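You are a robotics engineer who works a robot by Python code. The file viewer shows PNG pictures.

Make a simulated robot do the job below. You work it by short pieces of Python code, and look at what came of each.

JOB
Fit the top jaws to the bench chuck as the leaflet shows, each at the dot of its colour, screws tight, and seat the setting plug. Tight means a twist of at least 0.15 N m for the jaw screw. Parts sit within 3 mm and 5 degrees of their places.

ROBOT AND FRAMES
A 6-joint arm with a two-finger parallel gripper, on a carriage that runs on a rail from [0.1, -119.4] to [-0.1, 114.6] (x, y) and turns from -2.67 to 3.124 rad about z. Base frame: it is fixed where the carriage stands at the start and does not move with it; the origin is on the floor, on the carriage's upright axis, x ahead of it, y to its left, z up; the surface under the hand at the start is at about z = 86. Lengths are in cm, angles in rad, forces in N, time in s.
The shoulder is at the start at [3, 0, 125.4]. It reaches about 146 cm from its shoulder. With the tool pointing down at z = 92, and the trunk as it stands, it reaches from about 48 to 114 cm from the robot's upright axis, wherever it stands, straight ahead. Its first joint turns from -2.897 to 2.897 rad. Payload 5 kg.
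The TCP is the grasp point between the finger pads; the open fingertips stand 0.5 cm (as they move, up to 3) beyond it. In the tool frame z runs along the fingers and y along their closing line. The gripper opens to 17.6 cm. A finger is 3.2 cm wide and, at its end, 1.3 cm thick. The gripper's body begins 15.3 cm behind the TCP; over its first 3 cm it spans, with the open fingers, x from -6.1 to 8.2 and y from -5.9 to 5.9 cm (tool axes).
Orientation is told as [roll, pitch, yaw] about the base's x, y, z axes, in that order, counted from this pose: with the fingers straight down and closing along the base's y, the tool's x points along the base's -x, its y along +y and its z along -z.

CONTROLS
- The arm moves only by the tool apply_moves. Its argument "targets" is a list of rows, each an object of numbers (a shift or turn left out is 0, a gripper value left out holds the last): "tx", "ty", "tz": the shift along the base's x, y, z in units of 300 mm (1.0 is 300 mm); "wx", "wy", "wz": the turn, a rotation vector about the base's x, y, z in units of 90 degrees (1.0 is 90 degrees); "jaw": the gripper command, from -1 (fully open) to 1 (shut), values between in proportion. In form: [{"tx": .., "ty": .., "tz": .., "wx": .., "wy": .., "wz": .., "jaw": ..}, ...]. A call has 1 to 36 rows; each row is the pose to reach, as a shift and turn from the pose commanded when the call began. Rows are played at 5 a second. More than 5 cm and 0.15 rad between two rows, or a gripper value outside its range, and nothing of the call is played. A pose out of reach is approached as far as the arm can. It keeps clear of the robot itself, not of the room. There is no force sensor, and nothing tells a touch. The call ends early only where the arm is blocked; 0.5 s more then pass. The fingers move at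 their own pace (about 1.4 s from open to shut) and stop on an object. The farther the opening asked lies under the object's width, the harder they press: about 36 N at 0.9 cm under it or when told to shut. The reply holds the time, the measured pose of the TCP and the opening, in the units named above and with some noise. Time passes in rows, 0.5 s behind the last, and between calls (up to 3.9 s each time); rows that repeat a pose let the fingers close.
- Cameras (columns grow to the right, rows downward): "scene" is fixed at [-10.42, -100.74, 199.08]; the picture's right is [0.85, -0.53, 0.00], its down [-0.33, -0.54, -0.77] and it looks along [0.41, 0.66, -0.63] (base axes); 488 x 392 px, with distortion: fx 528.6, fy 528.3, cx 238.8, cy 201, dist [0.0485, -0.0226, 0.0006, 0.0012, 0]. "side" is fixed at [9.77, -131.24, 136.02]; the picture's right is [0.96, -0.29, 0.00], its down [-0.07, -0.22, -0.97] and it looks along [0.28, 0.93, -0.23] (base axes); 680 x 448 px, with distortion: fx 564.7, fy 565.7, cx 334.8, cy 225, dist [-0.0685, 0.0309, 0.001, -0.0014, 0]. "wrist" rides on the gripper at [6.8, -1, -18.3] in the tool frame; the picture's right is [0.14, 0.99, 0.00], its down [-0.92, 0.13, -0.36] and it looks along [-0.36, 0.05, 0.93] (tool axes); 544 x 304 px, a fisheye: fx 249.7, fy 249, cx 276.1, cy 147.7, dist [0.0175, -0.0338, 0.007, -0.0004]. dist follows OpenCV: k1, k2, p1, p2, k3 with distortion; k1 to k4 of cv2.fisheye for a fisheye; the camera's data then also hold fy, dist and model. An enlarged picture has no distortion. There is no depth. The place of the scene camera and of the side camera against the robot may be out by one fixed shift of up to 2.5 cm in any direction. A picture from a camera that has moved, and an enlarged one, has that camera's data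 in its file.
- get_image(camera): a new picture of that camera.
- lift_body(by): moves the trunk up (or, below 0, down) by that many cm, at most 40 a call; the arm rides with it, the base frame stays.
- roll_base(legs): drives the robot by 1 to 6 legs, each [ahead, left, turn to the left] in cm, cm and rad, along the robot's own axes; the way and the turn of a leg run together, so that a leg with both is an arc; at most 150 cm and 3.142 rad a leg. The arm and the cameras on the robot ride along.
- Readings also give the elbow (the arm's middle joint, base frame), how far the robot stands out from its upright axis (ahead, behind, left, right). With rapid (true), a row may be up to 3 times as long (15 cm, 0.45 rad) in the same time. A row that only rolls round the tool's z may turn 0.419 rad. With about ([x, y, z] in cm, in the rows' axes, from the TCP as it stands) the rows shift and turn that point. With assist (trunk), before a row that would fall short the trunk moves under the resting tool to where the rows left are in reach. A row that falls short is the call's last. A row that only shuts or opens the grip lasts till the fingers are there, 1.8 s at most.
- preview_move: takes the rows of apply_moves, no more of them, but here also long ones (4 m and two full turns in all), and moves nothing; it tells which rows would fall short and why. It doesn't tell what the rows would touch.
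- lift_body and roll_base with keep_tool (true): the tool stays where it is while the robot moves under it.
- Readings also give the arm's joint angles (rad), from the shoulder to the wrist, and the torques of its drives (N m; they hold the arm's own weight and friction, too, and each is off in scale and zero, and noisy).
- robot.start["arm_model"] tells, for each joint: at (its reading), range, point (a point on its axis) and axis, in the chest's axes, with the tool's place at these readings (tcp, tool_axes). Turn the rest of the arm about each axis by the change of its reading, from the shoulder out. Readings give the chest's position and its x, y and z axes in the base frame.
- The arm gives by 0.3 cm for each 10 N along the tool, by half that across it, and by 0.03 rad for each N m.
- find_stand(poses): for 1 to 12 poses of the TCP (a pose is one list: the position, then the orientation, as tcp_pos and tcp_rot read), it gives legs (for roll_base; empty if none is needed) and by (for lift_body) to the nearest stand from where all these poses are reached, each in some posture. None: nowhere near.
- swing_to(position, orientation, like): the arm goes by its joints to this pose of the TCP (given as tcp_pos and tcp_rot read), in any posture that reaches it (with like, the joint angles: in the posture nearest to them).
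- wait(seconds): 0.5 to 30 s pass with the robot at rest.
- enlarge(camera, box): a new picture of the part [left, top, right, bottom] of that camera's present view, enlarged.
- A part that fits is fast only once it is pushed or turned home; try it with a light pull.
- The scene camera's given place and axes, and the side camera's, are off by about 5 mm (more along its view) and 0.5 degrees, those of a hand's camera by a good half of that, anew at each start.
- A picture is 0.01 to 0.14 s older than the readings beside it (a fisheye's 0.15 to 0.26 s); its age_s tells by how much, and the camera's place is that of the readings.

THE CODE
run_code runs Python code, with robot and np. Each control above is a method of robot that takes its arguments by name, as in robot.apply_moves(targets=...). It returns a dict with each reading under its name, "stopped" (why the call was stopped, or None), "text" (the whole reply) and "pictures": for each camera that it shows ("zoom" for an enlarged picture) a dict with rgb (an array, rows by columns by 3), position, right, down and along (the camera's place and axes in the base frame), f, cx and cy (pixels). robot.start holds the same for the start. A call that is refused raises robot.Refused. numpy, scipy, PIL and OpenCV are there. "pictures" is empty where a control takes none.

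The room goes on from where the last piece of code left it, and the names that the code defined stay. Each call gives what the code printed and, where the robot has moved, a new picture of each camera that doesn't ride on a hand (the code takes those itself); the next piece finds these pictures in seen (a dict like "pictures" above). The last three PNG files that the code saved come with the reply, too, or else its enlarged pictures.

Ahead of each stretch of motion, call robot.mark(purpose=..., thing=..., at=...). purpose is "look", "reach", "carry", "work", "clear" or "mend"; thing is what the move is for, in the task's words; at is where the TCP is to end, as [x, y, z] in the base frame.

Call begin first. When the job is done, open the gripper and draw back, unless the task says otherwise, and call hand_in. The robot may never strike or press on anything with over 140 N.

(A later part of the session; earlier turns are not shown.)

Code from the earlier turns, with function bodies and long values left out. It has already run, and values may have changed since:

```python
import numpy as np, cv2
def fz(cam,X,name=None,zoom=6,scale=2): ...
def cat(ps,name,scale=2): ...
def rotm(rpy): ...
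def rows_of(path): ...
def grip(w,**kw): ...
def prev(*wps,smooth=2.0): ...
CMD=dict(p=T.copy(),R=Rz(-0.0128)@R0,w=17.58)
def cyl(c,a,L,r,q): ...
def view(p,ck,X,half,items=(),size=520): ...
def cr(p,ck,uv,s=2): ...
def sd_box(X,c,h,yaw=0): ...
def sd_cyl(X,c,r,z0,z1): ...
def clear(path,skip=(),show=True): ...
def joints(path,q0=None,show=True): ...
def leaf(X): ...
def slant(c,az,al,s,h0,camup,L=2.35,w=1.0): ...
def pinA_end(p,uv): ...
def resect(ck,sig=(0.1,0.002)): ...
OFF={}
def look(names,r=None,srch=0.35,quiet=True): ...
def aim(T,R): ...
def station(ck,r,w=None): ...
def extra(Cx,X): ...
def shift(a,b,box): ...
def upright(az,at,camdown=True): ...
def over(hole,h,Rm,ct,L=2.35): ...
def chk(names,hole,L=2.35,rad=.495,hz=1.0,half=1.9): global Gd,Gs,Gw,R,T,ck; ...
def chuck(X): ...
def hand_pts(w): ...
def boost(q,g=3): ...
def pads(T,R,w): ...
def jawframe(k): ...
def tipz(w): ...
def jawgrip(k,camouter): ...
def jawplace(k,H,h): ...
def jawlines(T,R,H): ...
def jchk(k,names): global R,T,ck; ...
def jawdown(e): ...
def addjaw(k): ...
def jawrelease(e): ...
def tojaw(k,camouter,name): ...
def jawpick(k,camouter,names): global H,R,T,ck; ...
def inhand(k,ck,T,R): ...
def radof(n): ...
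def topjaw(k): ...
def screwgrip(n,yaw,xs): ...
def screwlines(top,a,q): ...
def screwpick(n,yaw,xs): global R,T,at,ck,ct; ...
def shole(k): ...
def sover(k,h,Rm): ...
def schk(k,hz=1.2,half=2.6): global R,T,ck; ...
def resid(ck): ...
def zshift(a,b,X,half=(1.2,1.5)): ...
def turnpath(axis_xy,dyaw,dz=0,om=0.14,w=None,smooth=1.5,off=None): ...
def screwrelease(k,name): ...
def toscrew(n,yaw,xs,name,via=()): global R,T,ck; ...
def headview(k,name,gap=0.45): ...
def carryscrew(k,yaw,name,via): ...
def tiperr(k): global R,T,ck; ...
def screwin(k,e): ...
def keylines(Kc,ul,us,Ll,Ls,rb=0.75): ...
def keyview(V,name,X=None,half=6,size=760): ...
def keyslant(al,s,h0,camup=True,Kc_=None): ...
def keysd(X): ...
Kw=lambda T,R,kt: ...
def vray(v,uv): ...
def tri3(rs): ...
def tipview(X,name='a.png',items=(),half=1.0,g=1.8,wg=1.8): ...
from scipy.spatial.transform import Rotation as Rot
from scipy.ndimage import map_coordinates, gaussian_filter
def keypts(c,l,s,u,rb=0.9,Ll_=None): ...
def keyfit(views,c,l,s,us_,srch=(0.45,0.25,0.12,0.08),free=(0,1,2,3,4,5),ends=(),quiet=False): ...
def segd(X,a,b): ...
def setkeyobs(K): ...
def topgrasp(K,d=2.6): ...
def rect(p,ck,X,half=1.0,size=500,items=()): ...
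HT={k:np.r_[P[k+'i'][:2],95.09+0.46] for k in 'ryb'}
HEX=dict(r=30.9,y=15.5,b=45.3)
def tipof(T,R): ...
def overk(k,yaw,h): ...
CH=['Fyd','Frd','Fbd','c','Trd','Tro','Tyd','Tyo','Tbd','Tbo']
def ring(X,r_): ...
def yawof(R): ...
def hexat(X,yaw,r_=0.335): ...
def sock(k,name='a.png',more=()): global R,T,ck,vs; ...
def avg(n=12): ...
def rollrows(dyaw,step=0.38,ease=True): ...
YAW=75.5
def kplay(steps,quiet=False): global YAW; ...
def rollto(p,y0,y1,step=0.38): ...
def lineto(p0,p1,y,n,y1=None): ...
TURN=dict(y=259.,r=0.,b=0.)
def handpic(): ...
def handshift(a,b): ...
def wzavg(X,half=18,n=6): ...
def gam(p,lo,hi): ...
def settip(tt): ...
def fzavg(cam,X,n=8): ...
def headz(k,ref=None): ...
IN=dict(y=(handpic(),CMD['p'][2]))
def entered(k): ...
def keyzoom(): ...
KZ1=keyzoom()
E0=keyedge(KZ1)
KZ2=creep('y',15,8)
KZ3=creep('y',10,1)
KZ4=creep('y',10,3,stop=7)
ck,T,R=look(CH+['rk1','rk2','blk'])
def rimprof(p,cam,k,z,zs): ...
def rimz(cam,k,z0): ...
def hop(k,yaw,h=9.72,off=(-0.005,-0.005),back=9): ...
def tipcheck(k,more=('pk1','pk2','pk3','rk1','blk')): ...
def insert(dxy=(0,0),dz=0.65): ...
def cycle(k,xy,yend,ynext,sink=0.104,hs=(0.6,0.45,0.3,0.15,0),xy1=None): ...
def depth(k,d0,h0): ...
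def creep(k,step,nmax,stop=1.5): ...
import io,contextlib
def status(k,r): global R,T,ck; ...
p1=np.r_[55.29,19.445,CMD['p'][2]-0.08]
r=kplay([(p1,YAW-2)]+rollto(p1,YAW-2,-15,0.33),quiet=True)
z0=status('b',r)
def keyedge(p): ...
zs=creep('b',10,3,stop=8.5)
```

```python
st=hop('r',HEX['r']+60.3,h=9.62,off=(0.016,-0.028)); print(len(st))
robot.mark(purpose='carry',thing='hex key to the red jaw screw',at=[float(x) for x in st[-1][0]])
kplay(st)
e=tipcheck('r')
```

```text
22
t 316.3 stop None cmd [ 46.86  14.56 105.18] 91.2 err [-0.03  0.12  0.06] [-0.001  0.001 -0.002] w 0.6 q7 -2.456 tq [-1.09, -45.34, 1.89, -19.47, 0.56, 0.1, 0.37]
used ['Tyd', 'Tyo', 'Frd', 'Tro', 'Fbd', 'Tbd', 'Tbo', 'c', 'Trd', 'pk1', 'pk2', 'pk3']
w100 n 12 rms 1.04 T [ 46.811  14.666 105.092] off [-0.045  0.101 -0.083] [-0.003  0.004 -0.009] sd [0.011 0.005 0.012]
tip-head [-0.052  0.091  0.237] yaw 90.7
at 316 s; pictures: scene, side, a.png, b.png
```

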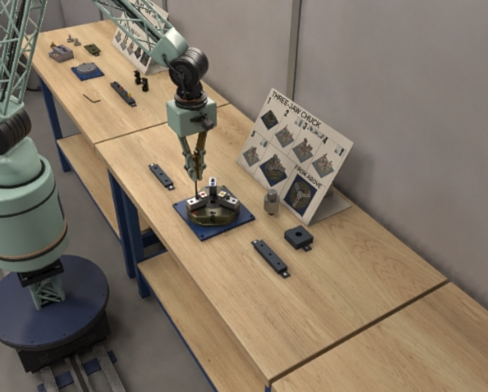

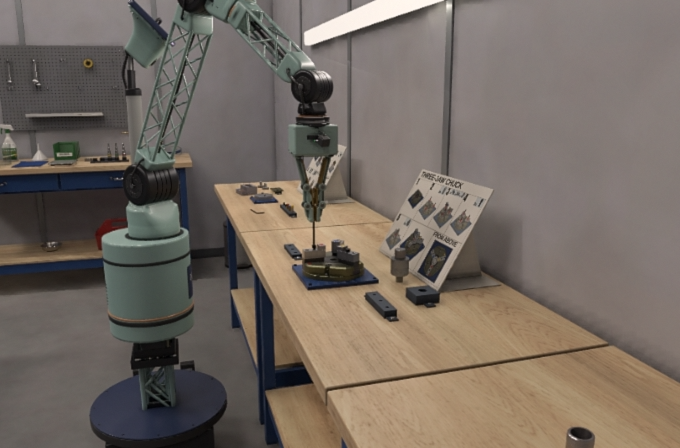

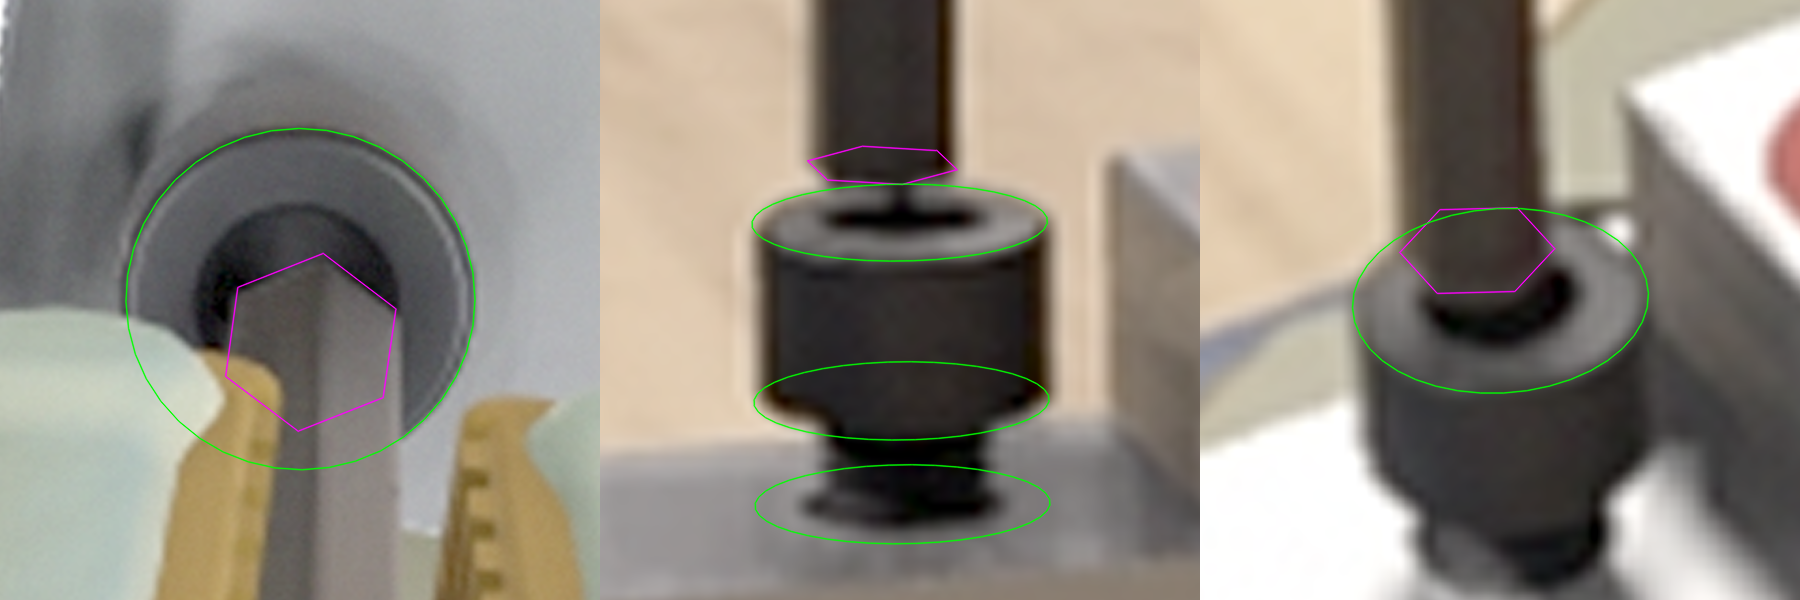

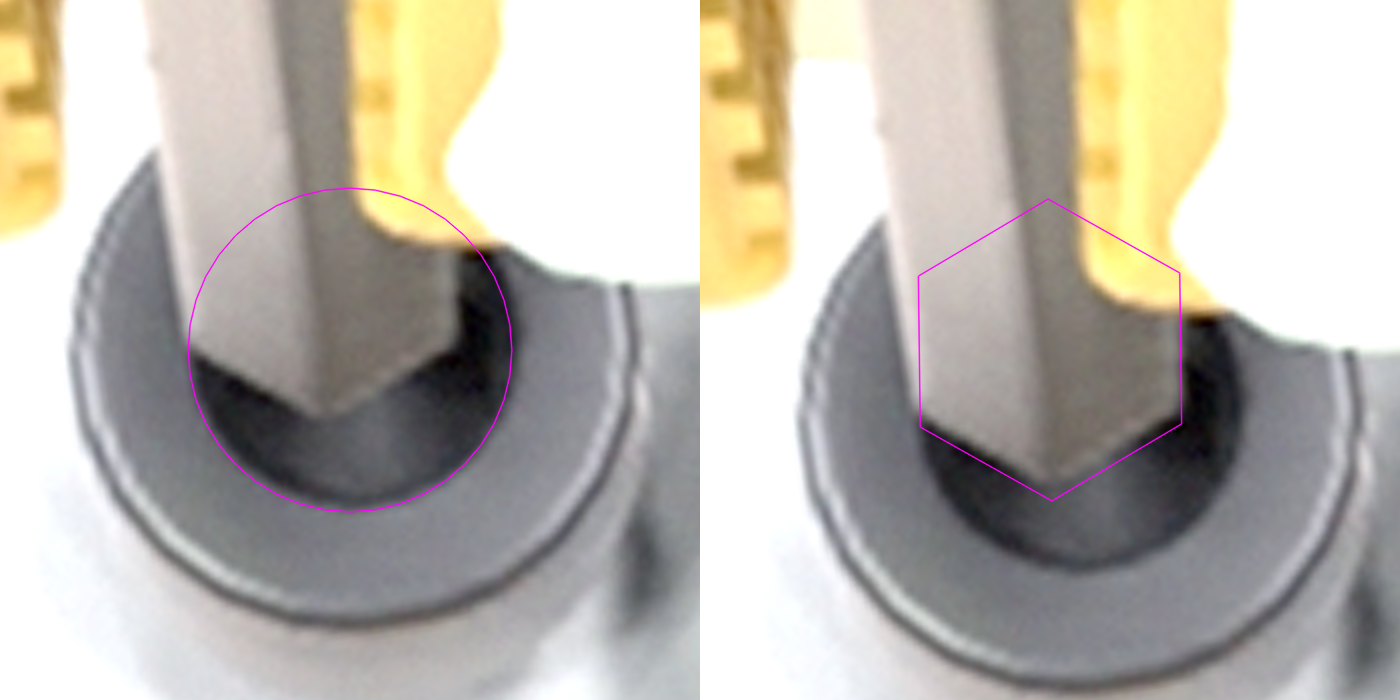

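```python
settip([-0.065,-0.02,9.30])
p0=CMD['p'].copy()
kplay([(p0+[0.05,-0.095,-0.05],YAW),(p0+[0.05,-0.095,-0.14],YAW)])
e=tipcheck('r')
```

```text
t 317.2 stop None cmd [ 46.91  14.47 105.04] 91.2 err [-0.04  0.   -0.18] [ 0.001  0.001 -0.002] w 0.6 q7 -2.457 tq [-2.85, -47.19, 2.57, -20.35, 0.31, 0.15, 0.02]
used ['Tyd', 'Tyo', 'Frd', 'Tro', 'Fbd', 'Tbd', 'Tbo', 'c', 'Trd', 'pk1', 'pk2', 'pk3']
w101 n 12 rms 0.91 T [ 46.853  14.474 104.859] off [-0.054  0.004 -0.176] [-0.001  0.004  0.001] sd [0.011 0.005 0.012]
tip-head [-0.009 -0.062  0.004] yaw 91.2
at 317 s; pictures: scene, side, a.png, b.png
```

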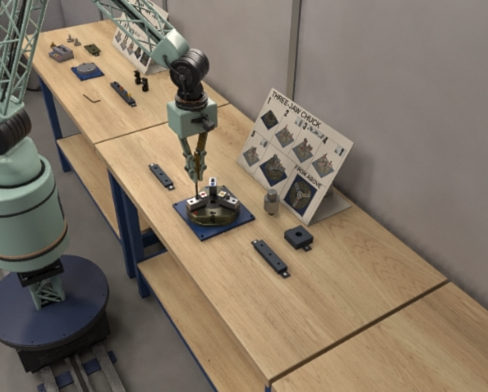

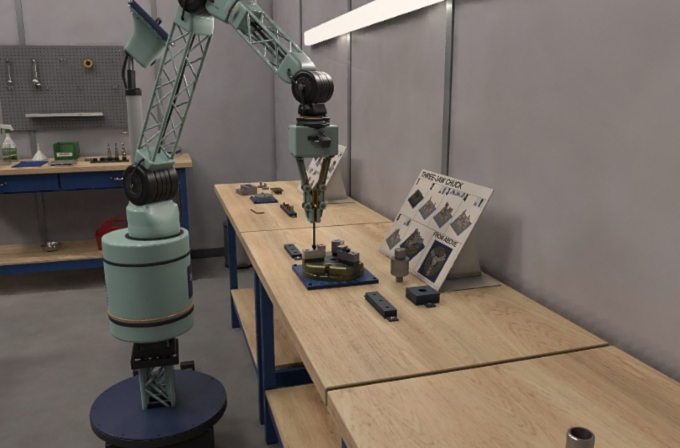

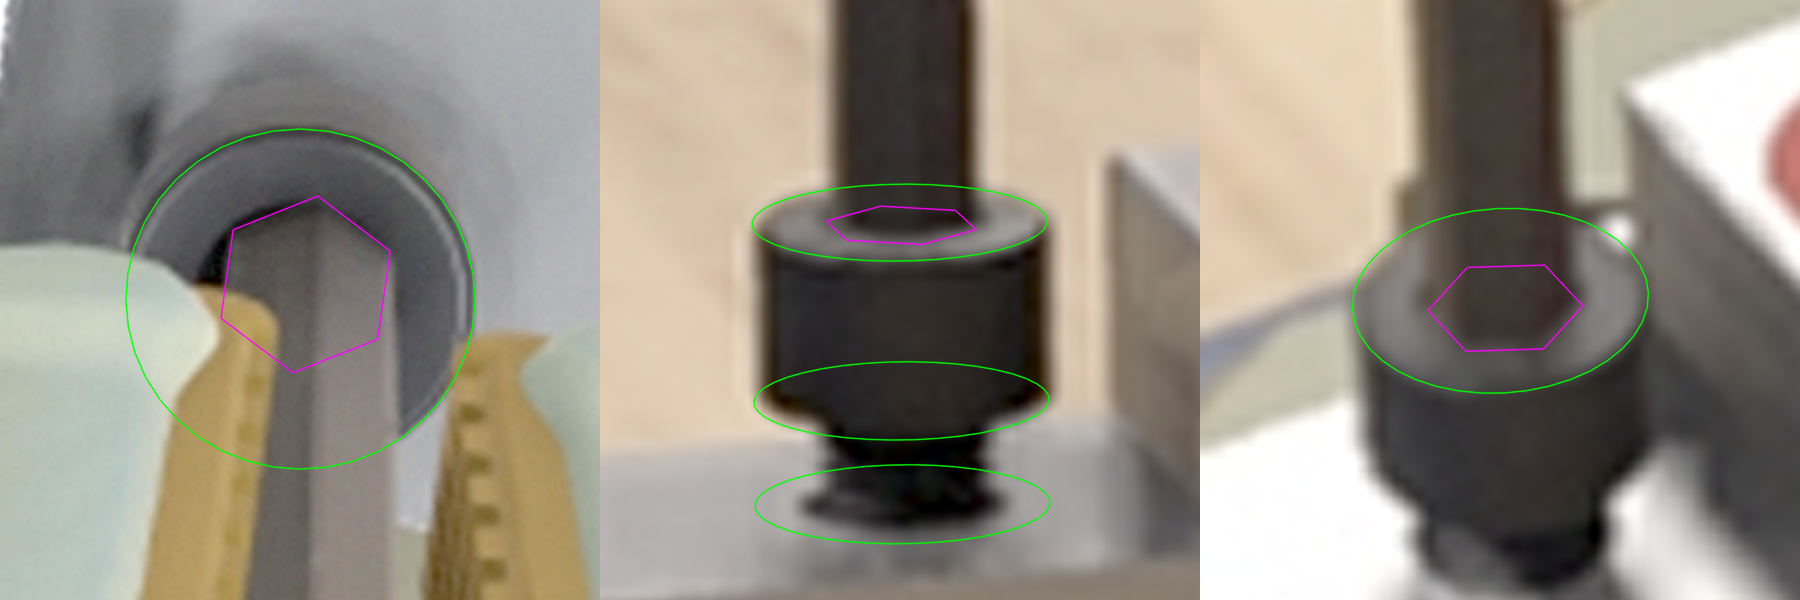

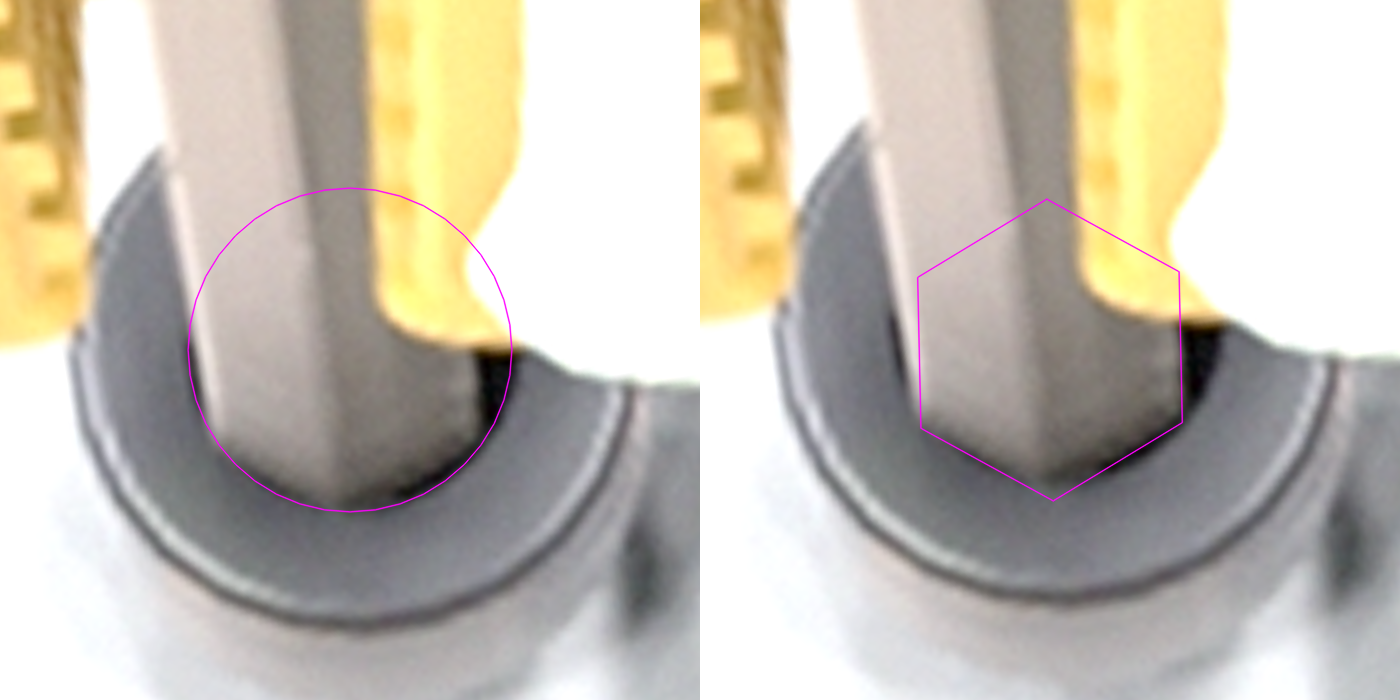

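```python
robot.mark(purpose='work',thing='red jaw screw',at=[46.84,14.59,104.5])
d=insert((0.01,0.03),0.45)
if d>0.27:
    y0=YAW
    cycle('r',(46.915,14.53),-190,116.5,sink=(y0+190-6.5)/360*0.125,hs=(0.72,0.6,0.6),xy1=(46.91,14.55)); TURN['r']+=y0+190-6.5
    print('head',rimz('scene','r',HT['r'][2]),rimz('side','r',HT['r'][2]),HT['r'][2])
e=tipcheck('r')
```

```text
t 318.2 stop None cmd [ 46.92  14.5  104.58] 91.2 err [0.01 0.03 0.19] [-0.003  0.001 -0.002] w 0.6 q7 -2.454 tq [-3.31, -39.75, 3.27, -14.9, 0.49, -0.11, -0.03]
hand moved [0.086 0.021] 0.995
used ['Tyd', 'Tyo', 'Frd', 'Tro', 'Fbd', 'Tbd', 'Tbo', 'c', 'Trd', 'pk1', 'pk2', 'pk3']
w102 n 12 rms 0.94 T [ 46.942  14.494 104.861] off [ 0.026 -0.006  0.276] [-0.004  0.003  0.   ] sd [0.011 0.005 0.013]
tip-head [ 0.089 -0.071  0.006] yaw 91.2
at 318 s; pictures: scene, side, a.png, b.png
```

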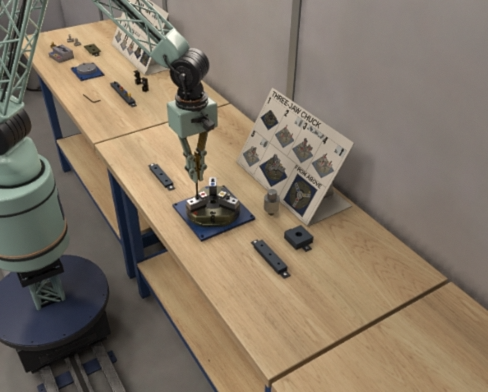

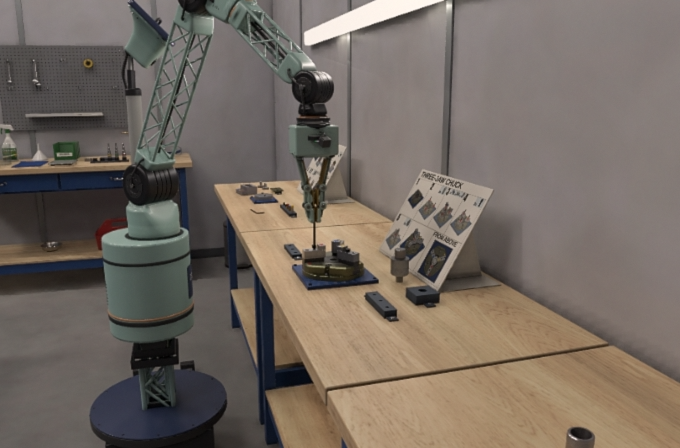

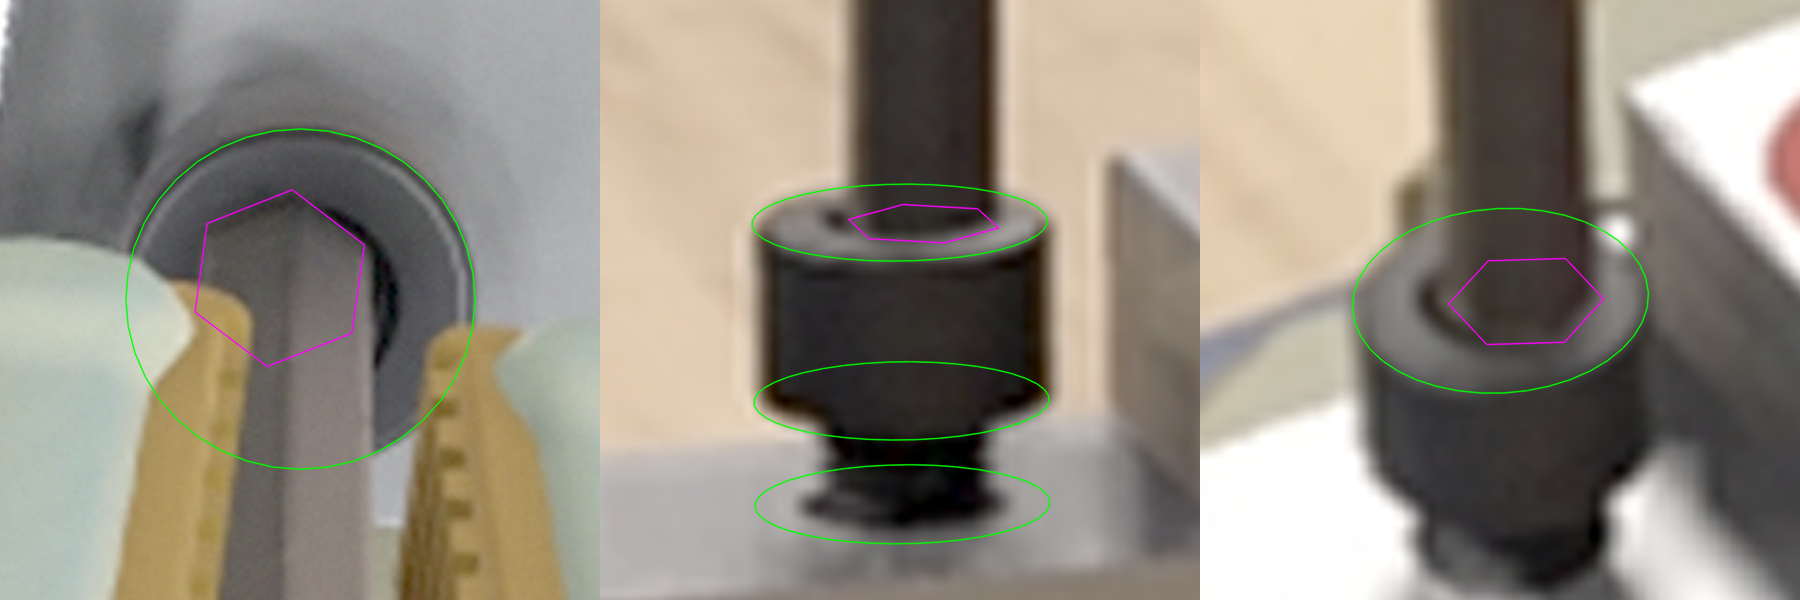

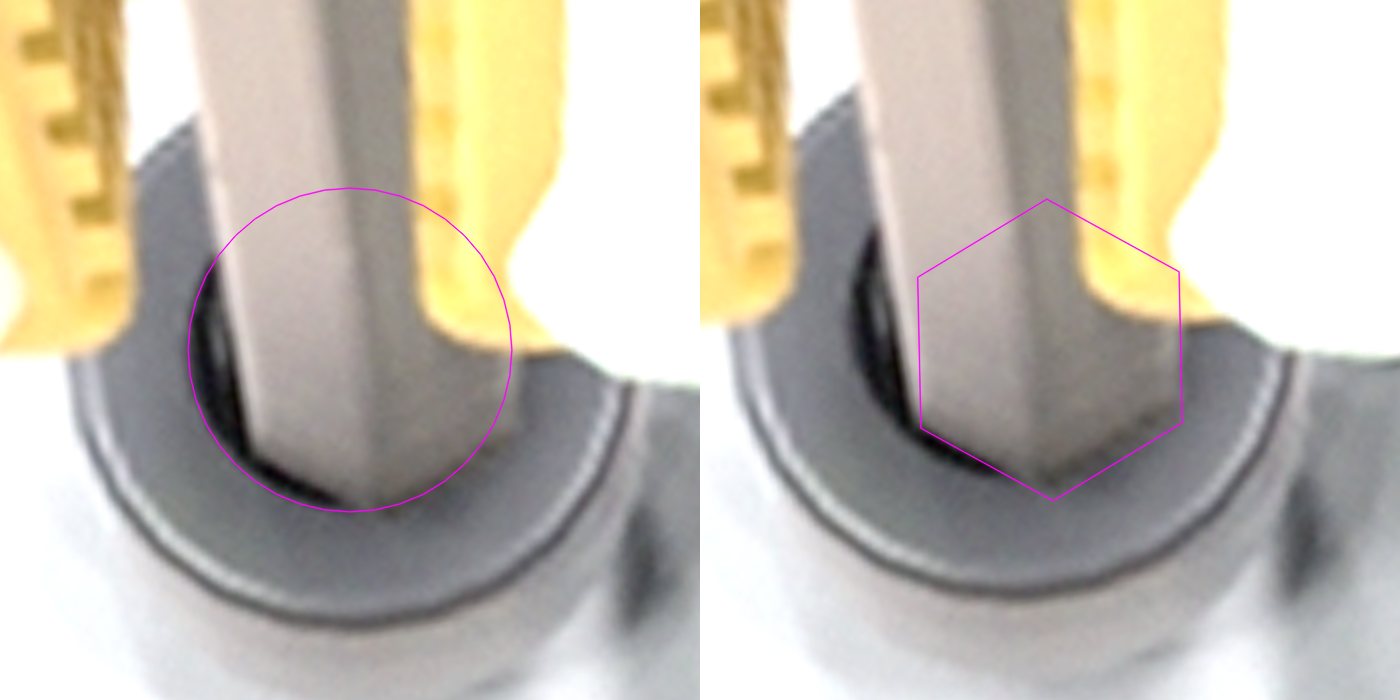

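```python
a=handpic(); p0=CMD['p'].copy()
kplay([(p0+[-0.01,0.005,0.36],YAW),(p0+[-0.06,0.04,0.36],YAW),(p0+[-0.06,0.04,0.28],YAW),(p0+[-0.06,0.04,0.14],YAW),(p0+[-0.06,0.04,0.0],YAW)])
s_,cc=handshift(a,(fz('side',a[1]),a[1])); print(s_,cc)
if -s_[1]>0.25:
    y0=YAW
    cycle('r',(46.88,14.55),-190,116.5,sink=(y0+190-6.5)/360*0.125,hs=(0.72,0.6,0.6),xy1=(46.87,14.58)); TURN['r']+=y0+190-6.5
    print('head',rimz('scene','r',HT['r'][2]),rimz('side','r',HT['r'][2]),HT['r'][2])
e=tipcheck('r')
```

```text
t 319.5 stop None cmd [ 46.86  14.54 104.58] 91.2 err [ 0.04  0.12 -0.15] [-0.005 -0.003  0.001] w 0.6 q7 -2.459 tq [-1.26, -45.73, 2.05, -18.59, 0.55, 0.35, -0.06]
[-0.12  -0.355] 0.9915473461151123
t 323.9 stop None cmd [ 46.88  14.55 105.35] -184 err [ 0.07 -0.02  0.06] [ 0.003 -0.005  0.001] w 0.6 q7 2.337 tq [-1.91, -43.68, 1.0, -19.41, 0.36, 0.1, 0.16]
t 328.4 stop None cmd [ 46.88  14.55 105.05] 116.5 err [-0.07  0.06 -0.16] [ 0.002  0.003 -0.002] w 0.6 q7 -2.899 tq [-2.17, -47.56, 3.09, -18.67, 0.42, -0.09, 0.13]
head 95.47561805555557 95.46361805555557 95.45961805555557
used ['Tyo', 'Frd', 'Fbd', 'Tbd', 'Tbo', 'c', 'Trd', 'Tyd']
w103 n 8 rms 1.2 T [ 46.822  14.468 104.979] off [-0.058 -0.082 -0.071] [0.001 0.005 0.   ] sd [0.012 0.011 0.014]
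tip-head [-0.073 -0.048  0.22 ] yaw 116.5
at 328 s; pictures: scene, side, a.png, b.png
```

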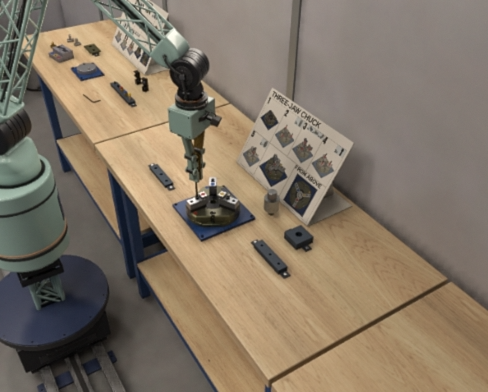

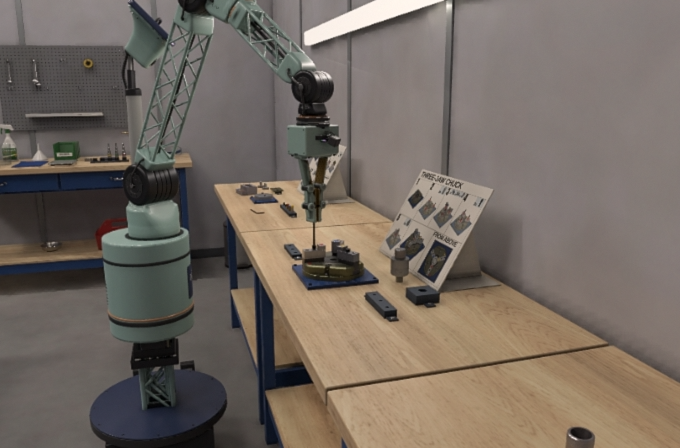

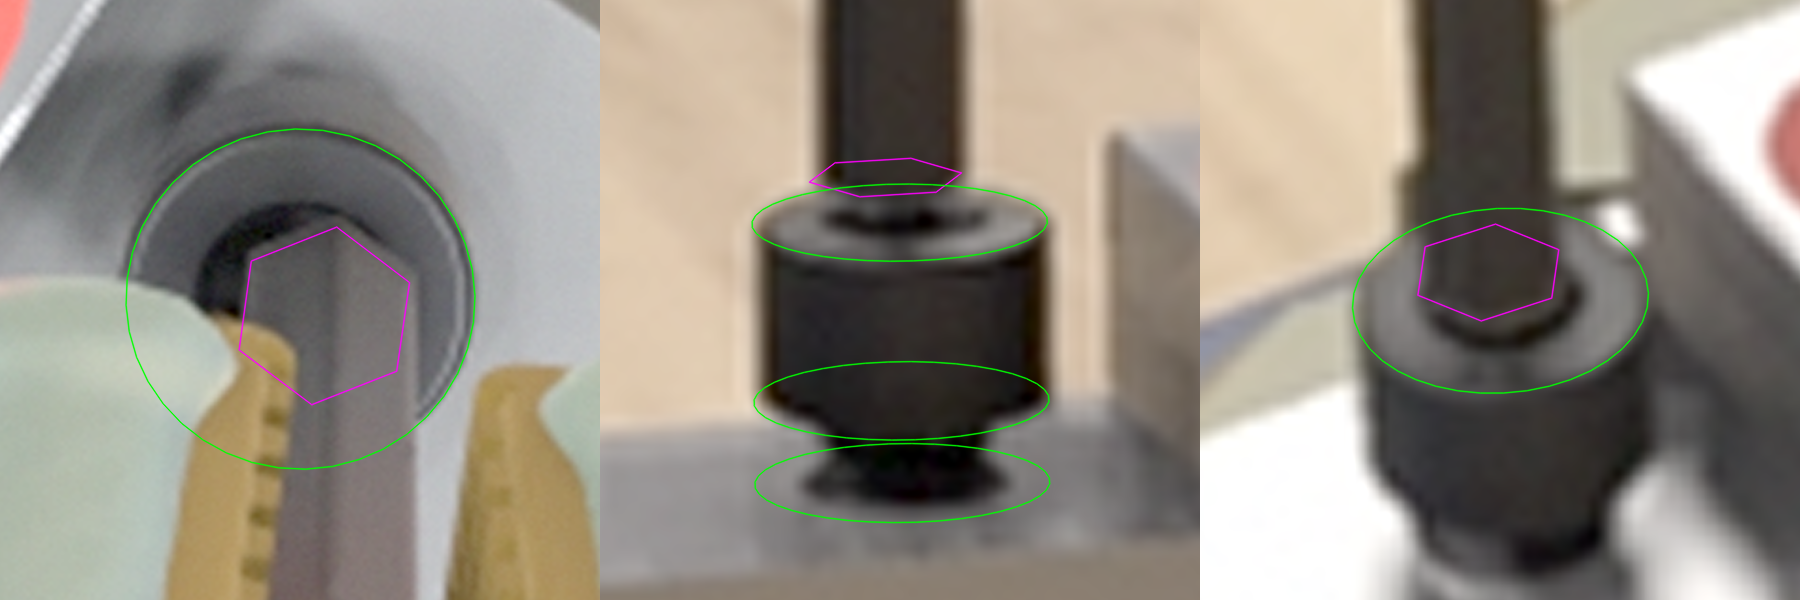

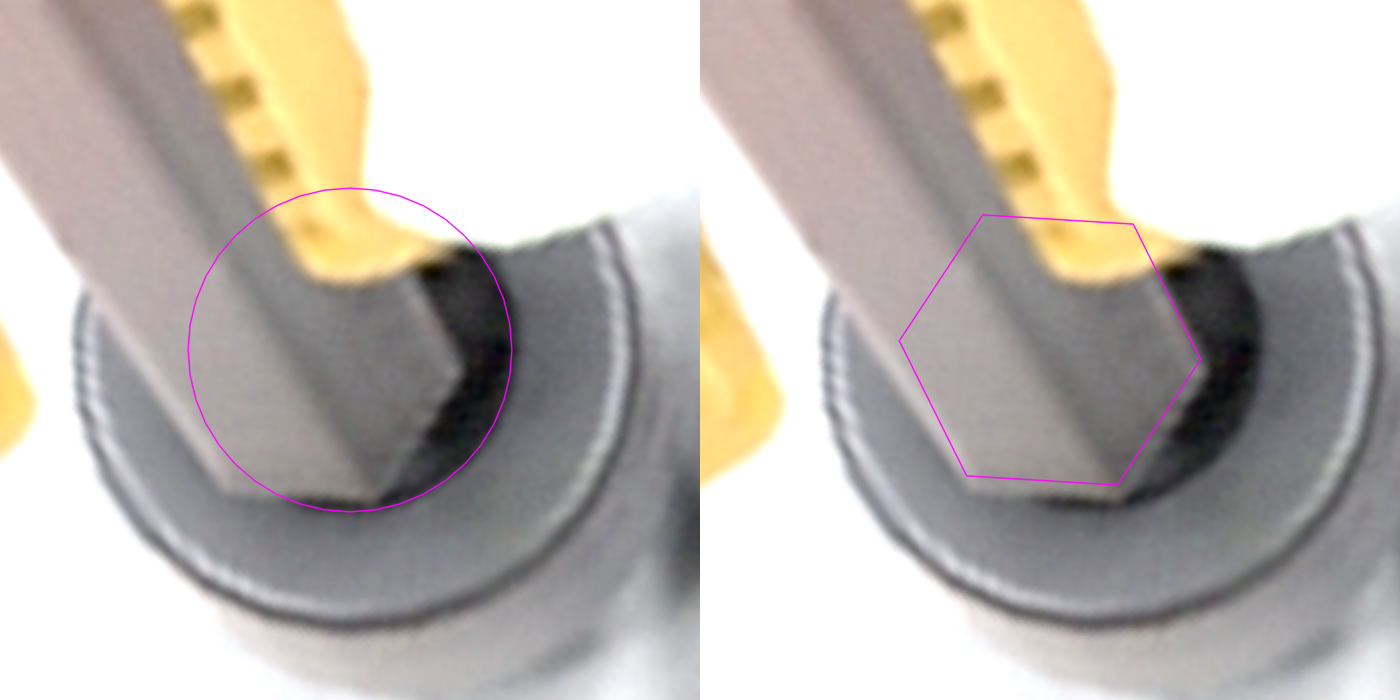

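```python
settip([-0.035,-0.02,9.31])
a=handpic(); p0=CMD['p'].copy()
kplay([(p0+[0.02,0.02,-0.2],YAW),(p0+[0.045,0.045,-0.28],YAW),(p0+[0.065,0.065,-0.32],YAW),(p0+[0.06,0.06,-0.46],YAW),(p0+[0.05,0.05,-0.6],YAW)])
s_,cc=handshift(a,(fz('side',a[1]),a[1])); print(s_,cc); dr0=-s_[1]-0.2
IN['r']=(handpic(),CMD['p'][2]); hr0=HT['r'][2]
e=tipcheck('r')
```

```text
t 329.7 stop None cmd [ 46.93  14.6  104.45] 116.5 err [ 0.08 -0.   -0.07] [ 0.001  0.004 -0.002] w 0.6 q7 -2.896 tq [-3.23, -44.84, 1.39, -19.87, 0.68, -0.03, -0.09]
[ 0.092 -0.621] 0.9949659705162048
used ['Tyo', 'Frd', 'Fbd', 'Tbd', 'Tbo', 'c', 'Trd', 'Tyd']
w104 n 8 rms 1.31 T [ 46.93   14.564 104.351] off [-0.    -0.036 -0.099] [-0.001  0.006 -0.002] sd [0.012 0.012 0.014]
tip-head [ 0.032  0.006 -0.408] yaw 116.4
at 330 s; pictures: scene, side, a.png, b.png
```

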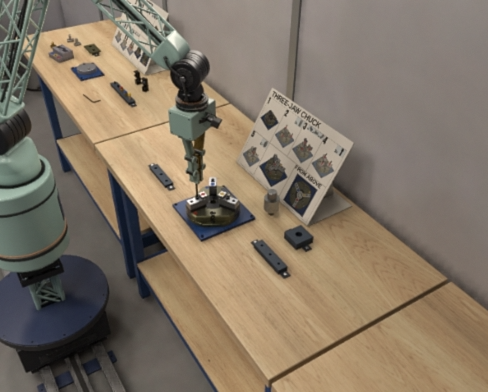

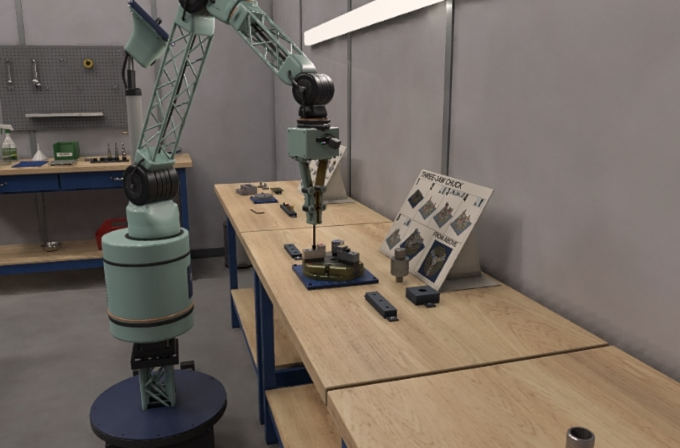

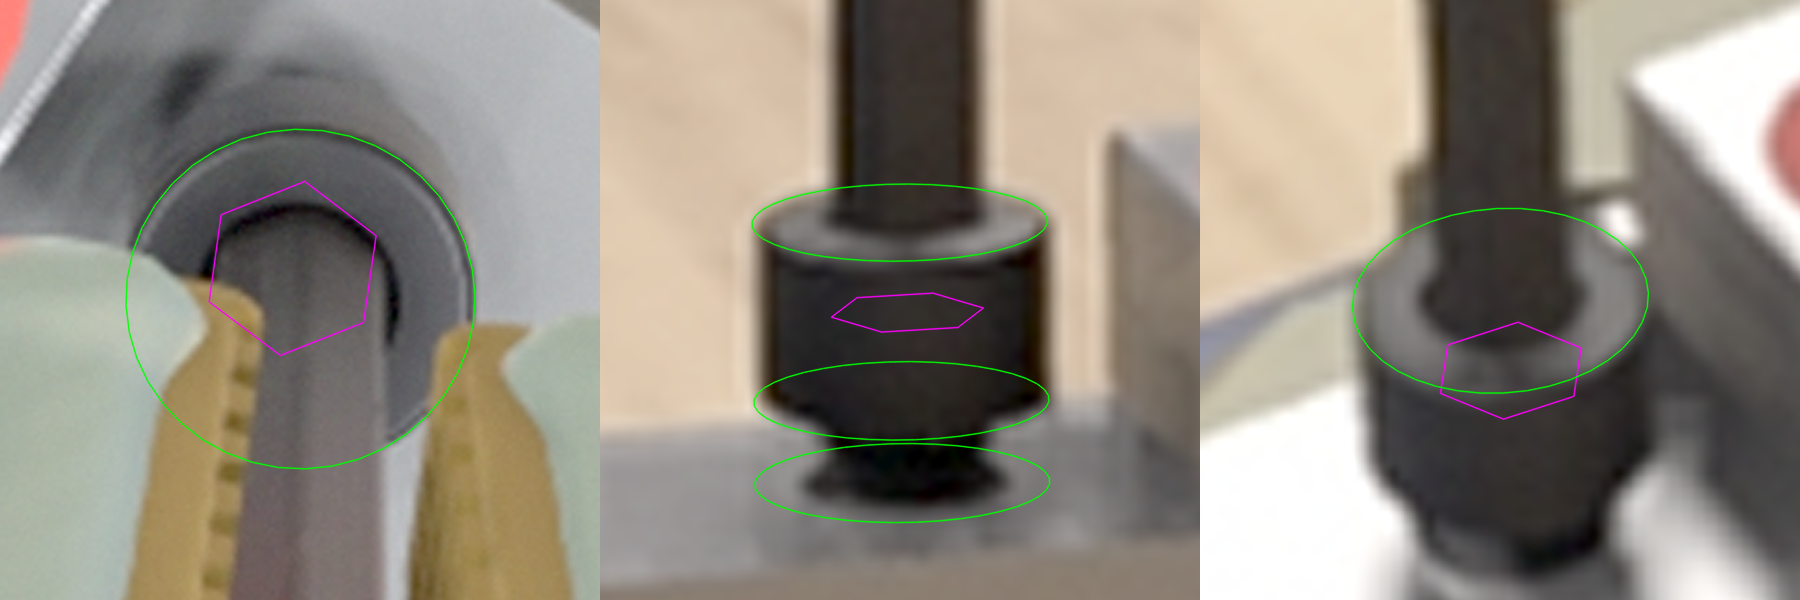

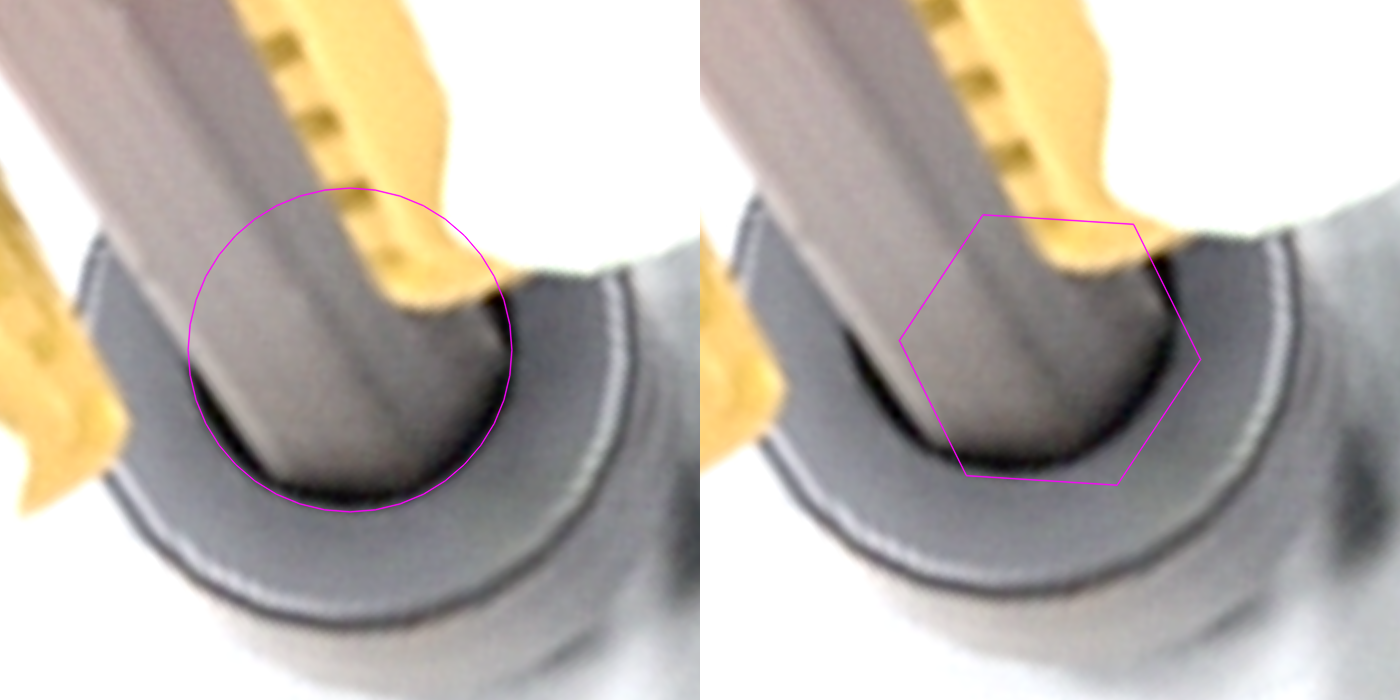

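```python
for i in range(3):
    cycle('r',(46.905,14.585),-190,116.5,xy1=(46.885,14.59)); TURN['r']+=300
    d=depth('r',0.42,hr0); hz=rimz('side','r',HT['r'][2]); print('head',round(hz,3),round(HT['r'][2],3))
    if d<0.2 or abs(hz-HT['r'][2])>0.035: break
e=tipcheck('r')
```

```text
t 334.6 stop None cmd [ 46.9   14.58 105.25] -184 err [-0.12  0.16 -0.27] [ 0.001 -0.001  0.   ] w 0.6 q7 2.34 tq [-1.93, -44.67, 2.3, -20.58, 0.2, -0.08, -0.25]
t 339.4 stop None cmd [ 46.9   14.58 104.35] 116.5 err [ 0.03  0.02 -0.1 ] [0.001 0.003 0.001] w 0.6 q7 -2.899 tq [-2.5, -45.2, 2.47, -18.86, 0.57, 0.3, 0.08]
hand vs ref [-0.045 -0.023] 0.996 depth in socket 0.339
head 95.354 95.356
t 344.2 stop None cmd [ 46.9   14.58 105.14] -184 err [ 0.14 -0.03 -0.13] [-0.001  0.002 -0.007] w 0.6 q7 2.349 tq [-1.18, -45.92, 1.63, -18.2, 0.39, 0.14, 0.17]
t 349.2 stop None cmd [ 46.9   14.58 104.24] 116.5 err [-0.02 -0.07 -0.13] [ 0.    -0.001 -0.   ] w 0.6 q7 -2.901 tq [-2.59, -47.03, 0.43, -19.15, 0.41, -0.29, -0.01]
hand vs ref [-0.059 -0.161] 0.995 depth in socket 0.373
head 95.25 95.252
t 353.9 stop None cmd [ 46.9   14.58 105.04] -184 err [-0.04  0.14 -0.09] [-0.006 -0.004 -0.001] w 0.6 q7 2.347 tq [-2.55, -46.07, 0.97, -20.24, 0.28, 0.17, -0.11]
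t 358.7 stop None cmd [ 46.9   14.58 104.14] 116.5 err [ 0.02  0.02 -0.05] [ 0.    -0.001  0.003] w 0.6 q7 -2.901 tq [-2.81, -45.81, 1.9, -18.84, 0.27, -0.09, 0.13]
hand vs ref [-0.083 -0.286] 0.996 depth in socket 0.394
head 95.154 95.148
used ['Fyd', 'Tyo', 'Frd', 'Fbd', 'Tbd', 'Tbo', 'c', 'Trd', 'Tyd']
w105 n 9 rms 1.25 T [ 46.84   14.568 104.09 ] off [-0.065 -0.017 -0.048] [-0.001  0.001  0.002] sd [0.01  0.01  0.013]
tip-head [-0.006  0.008 -0.358] yaw 116.6
at 359 s; pictures: scene, side, a.png, b.png
```

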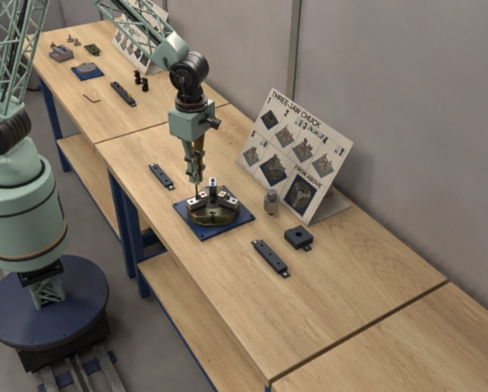

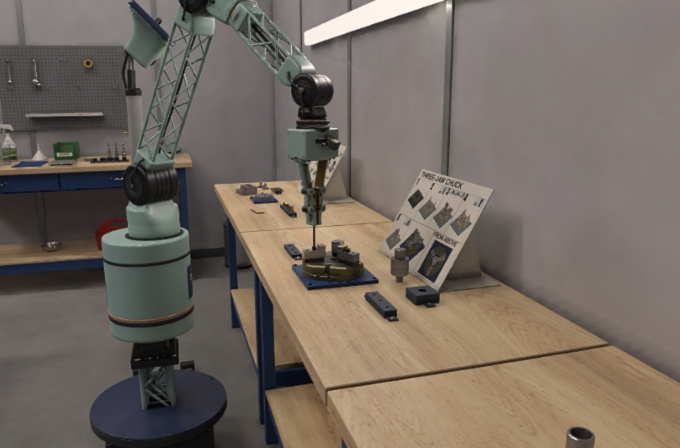

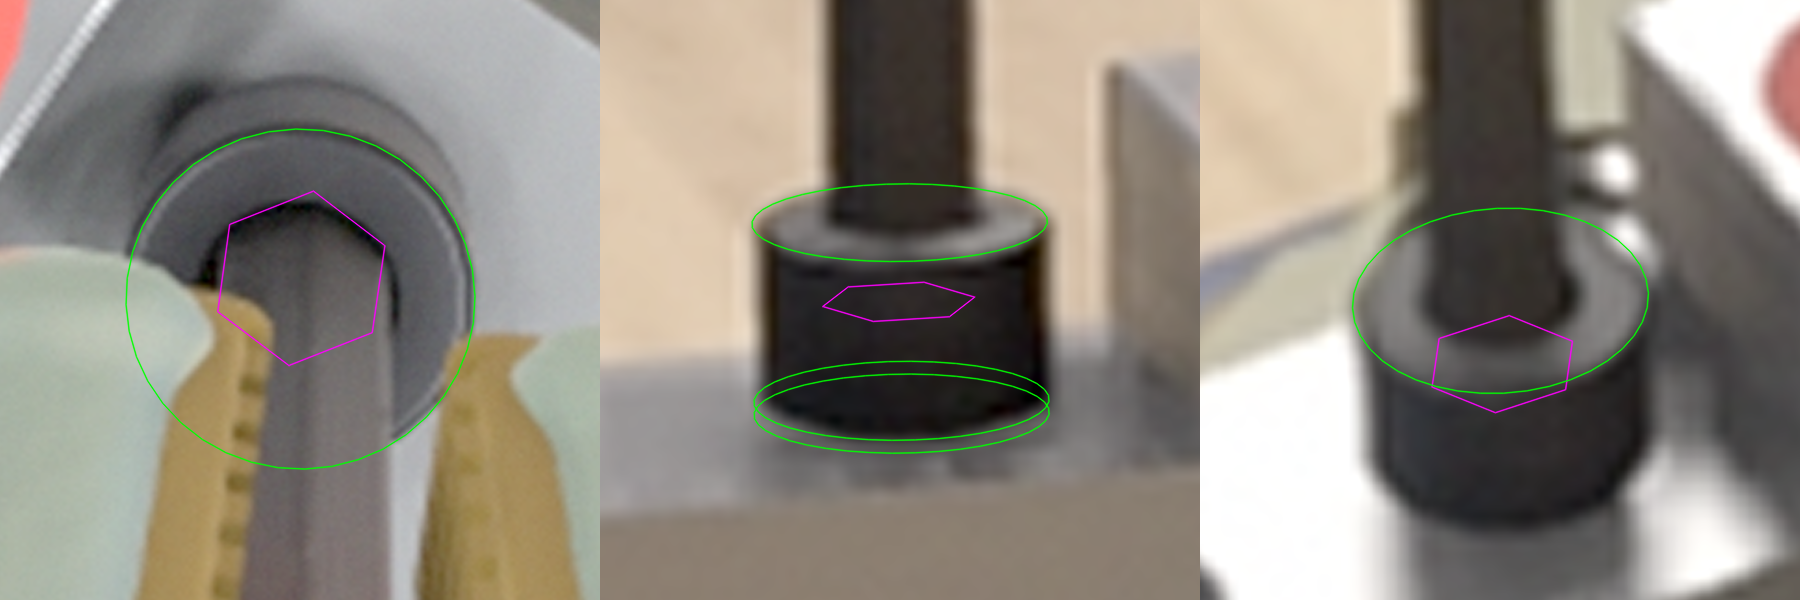

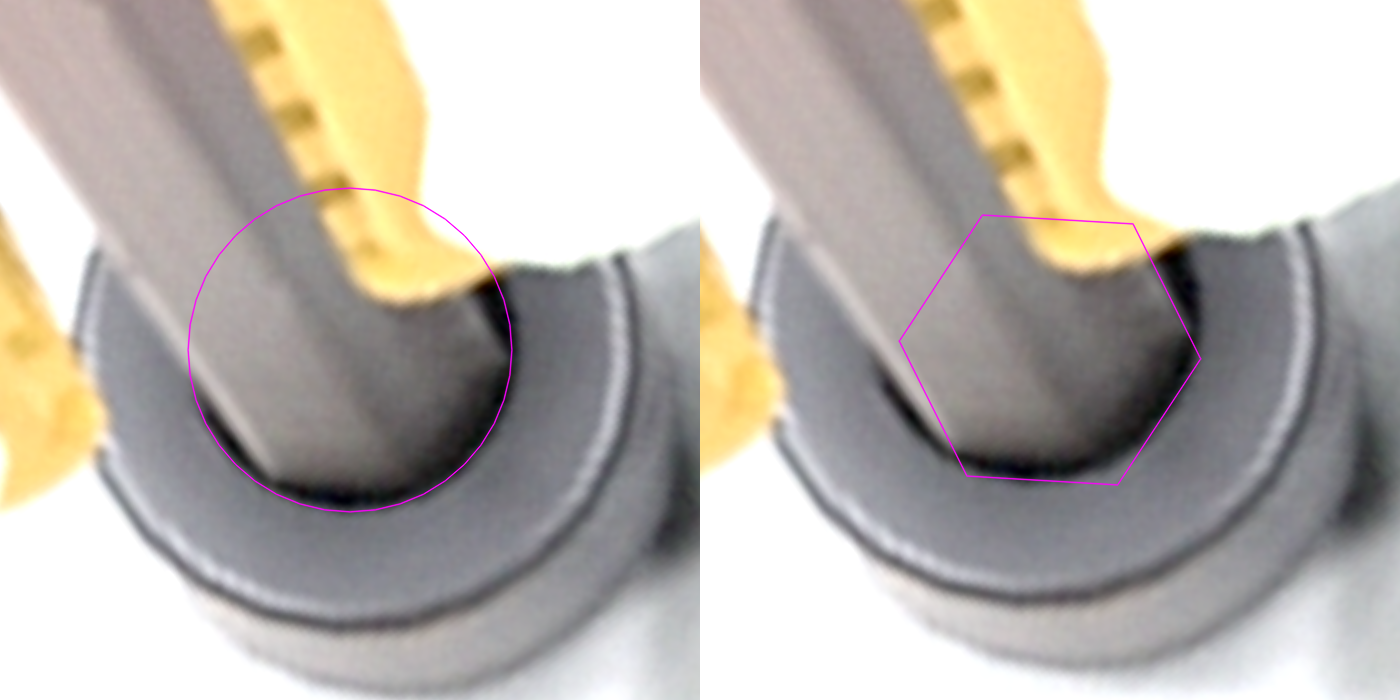

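```python
p1=np.r_[46.885,14.59,CMD['p'][2]-0.1]
r=kplay([(p1,YAW-2)]+rollto(p1,YAW-2,-100,0.35),quiet=True); HT['r'][2]=95.09
z0=status('r',r)
zs=creep('r',20,2,stop=4.5)
cat([boost(z,2) for z in [z0]+zs],'a.png',0.85)
```

```text
yaw -100.0 lag 0.0103 seen lag 0.0181 tq7 0.46 w 0.6 twist px 0.9 head 95.103
yaw -120.0 lag 0.0074 seen lag 0.0669 tq7 -0.18 w 0.6 twist px 3.5 head 95.105
yaw -140.0 lag 0.0085 seen lag 0.0248 tq7 0.12 w 0.6 twist px 8.3 head 95.103
at 363 s; pictures: scene, side, a.png
```

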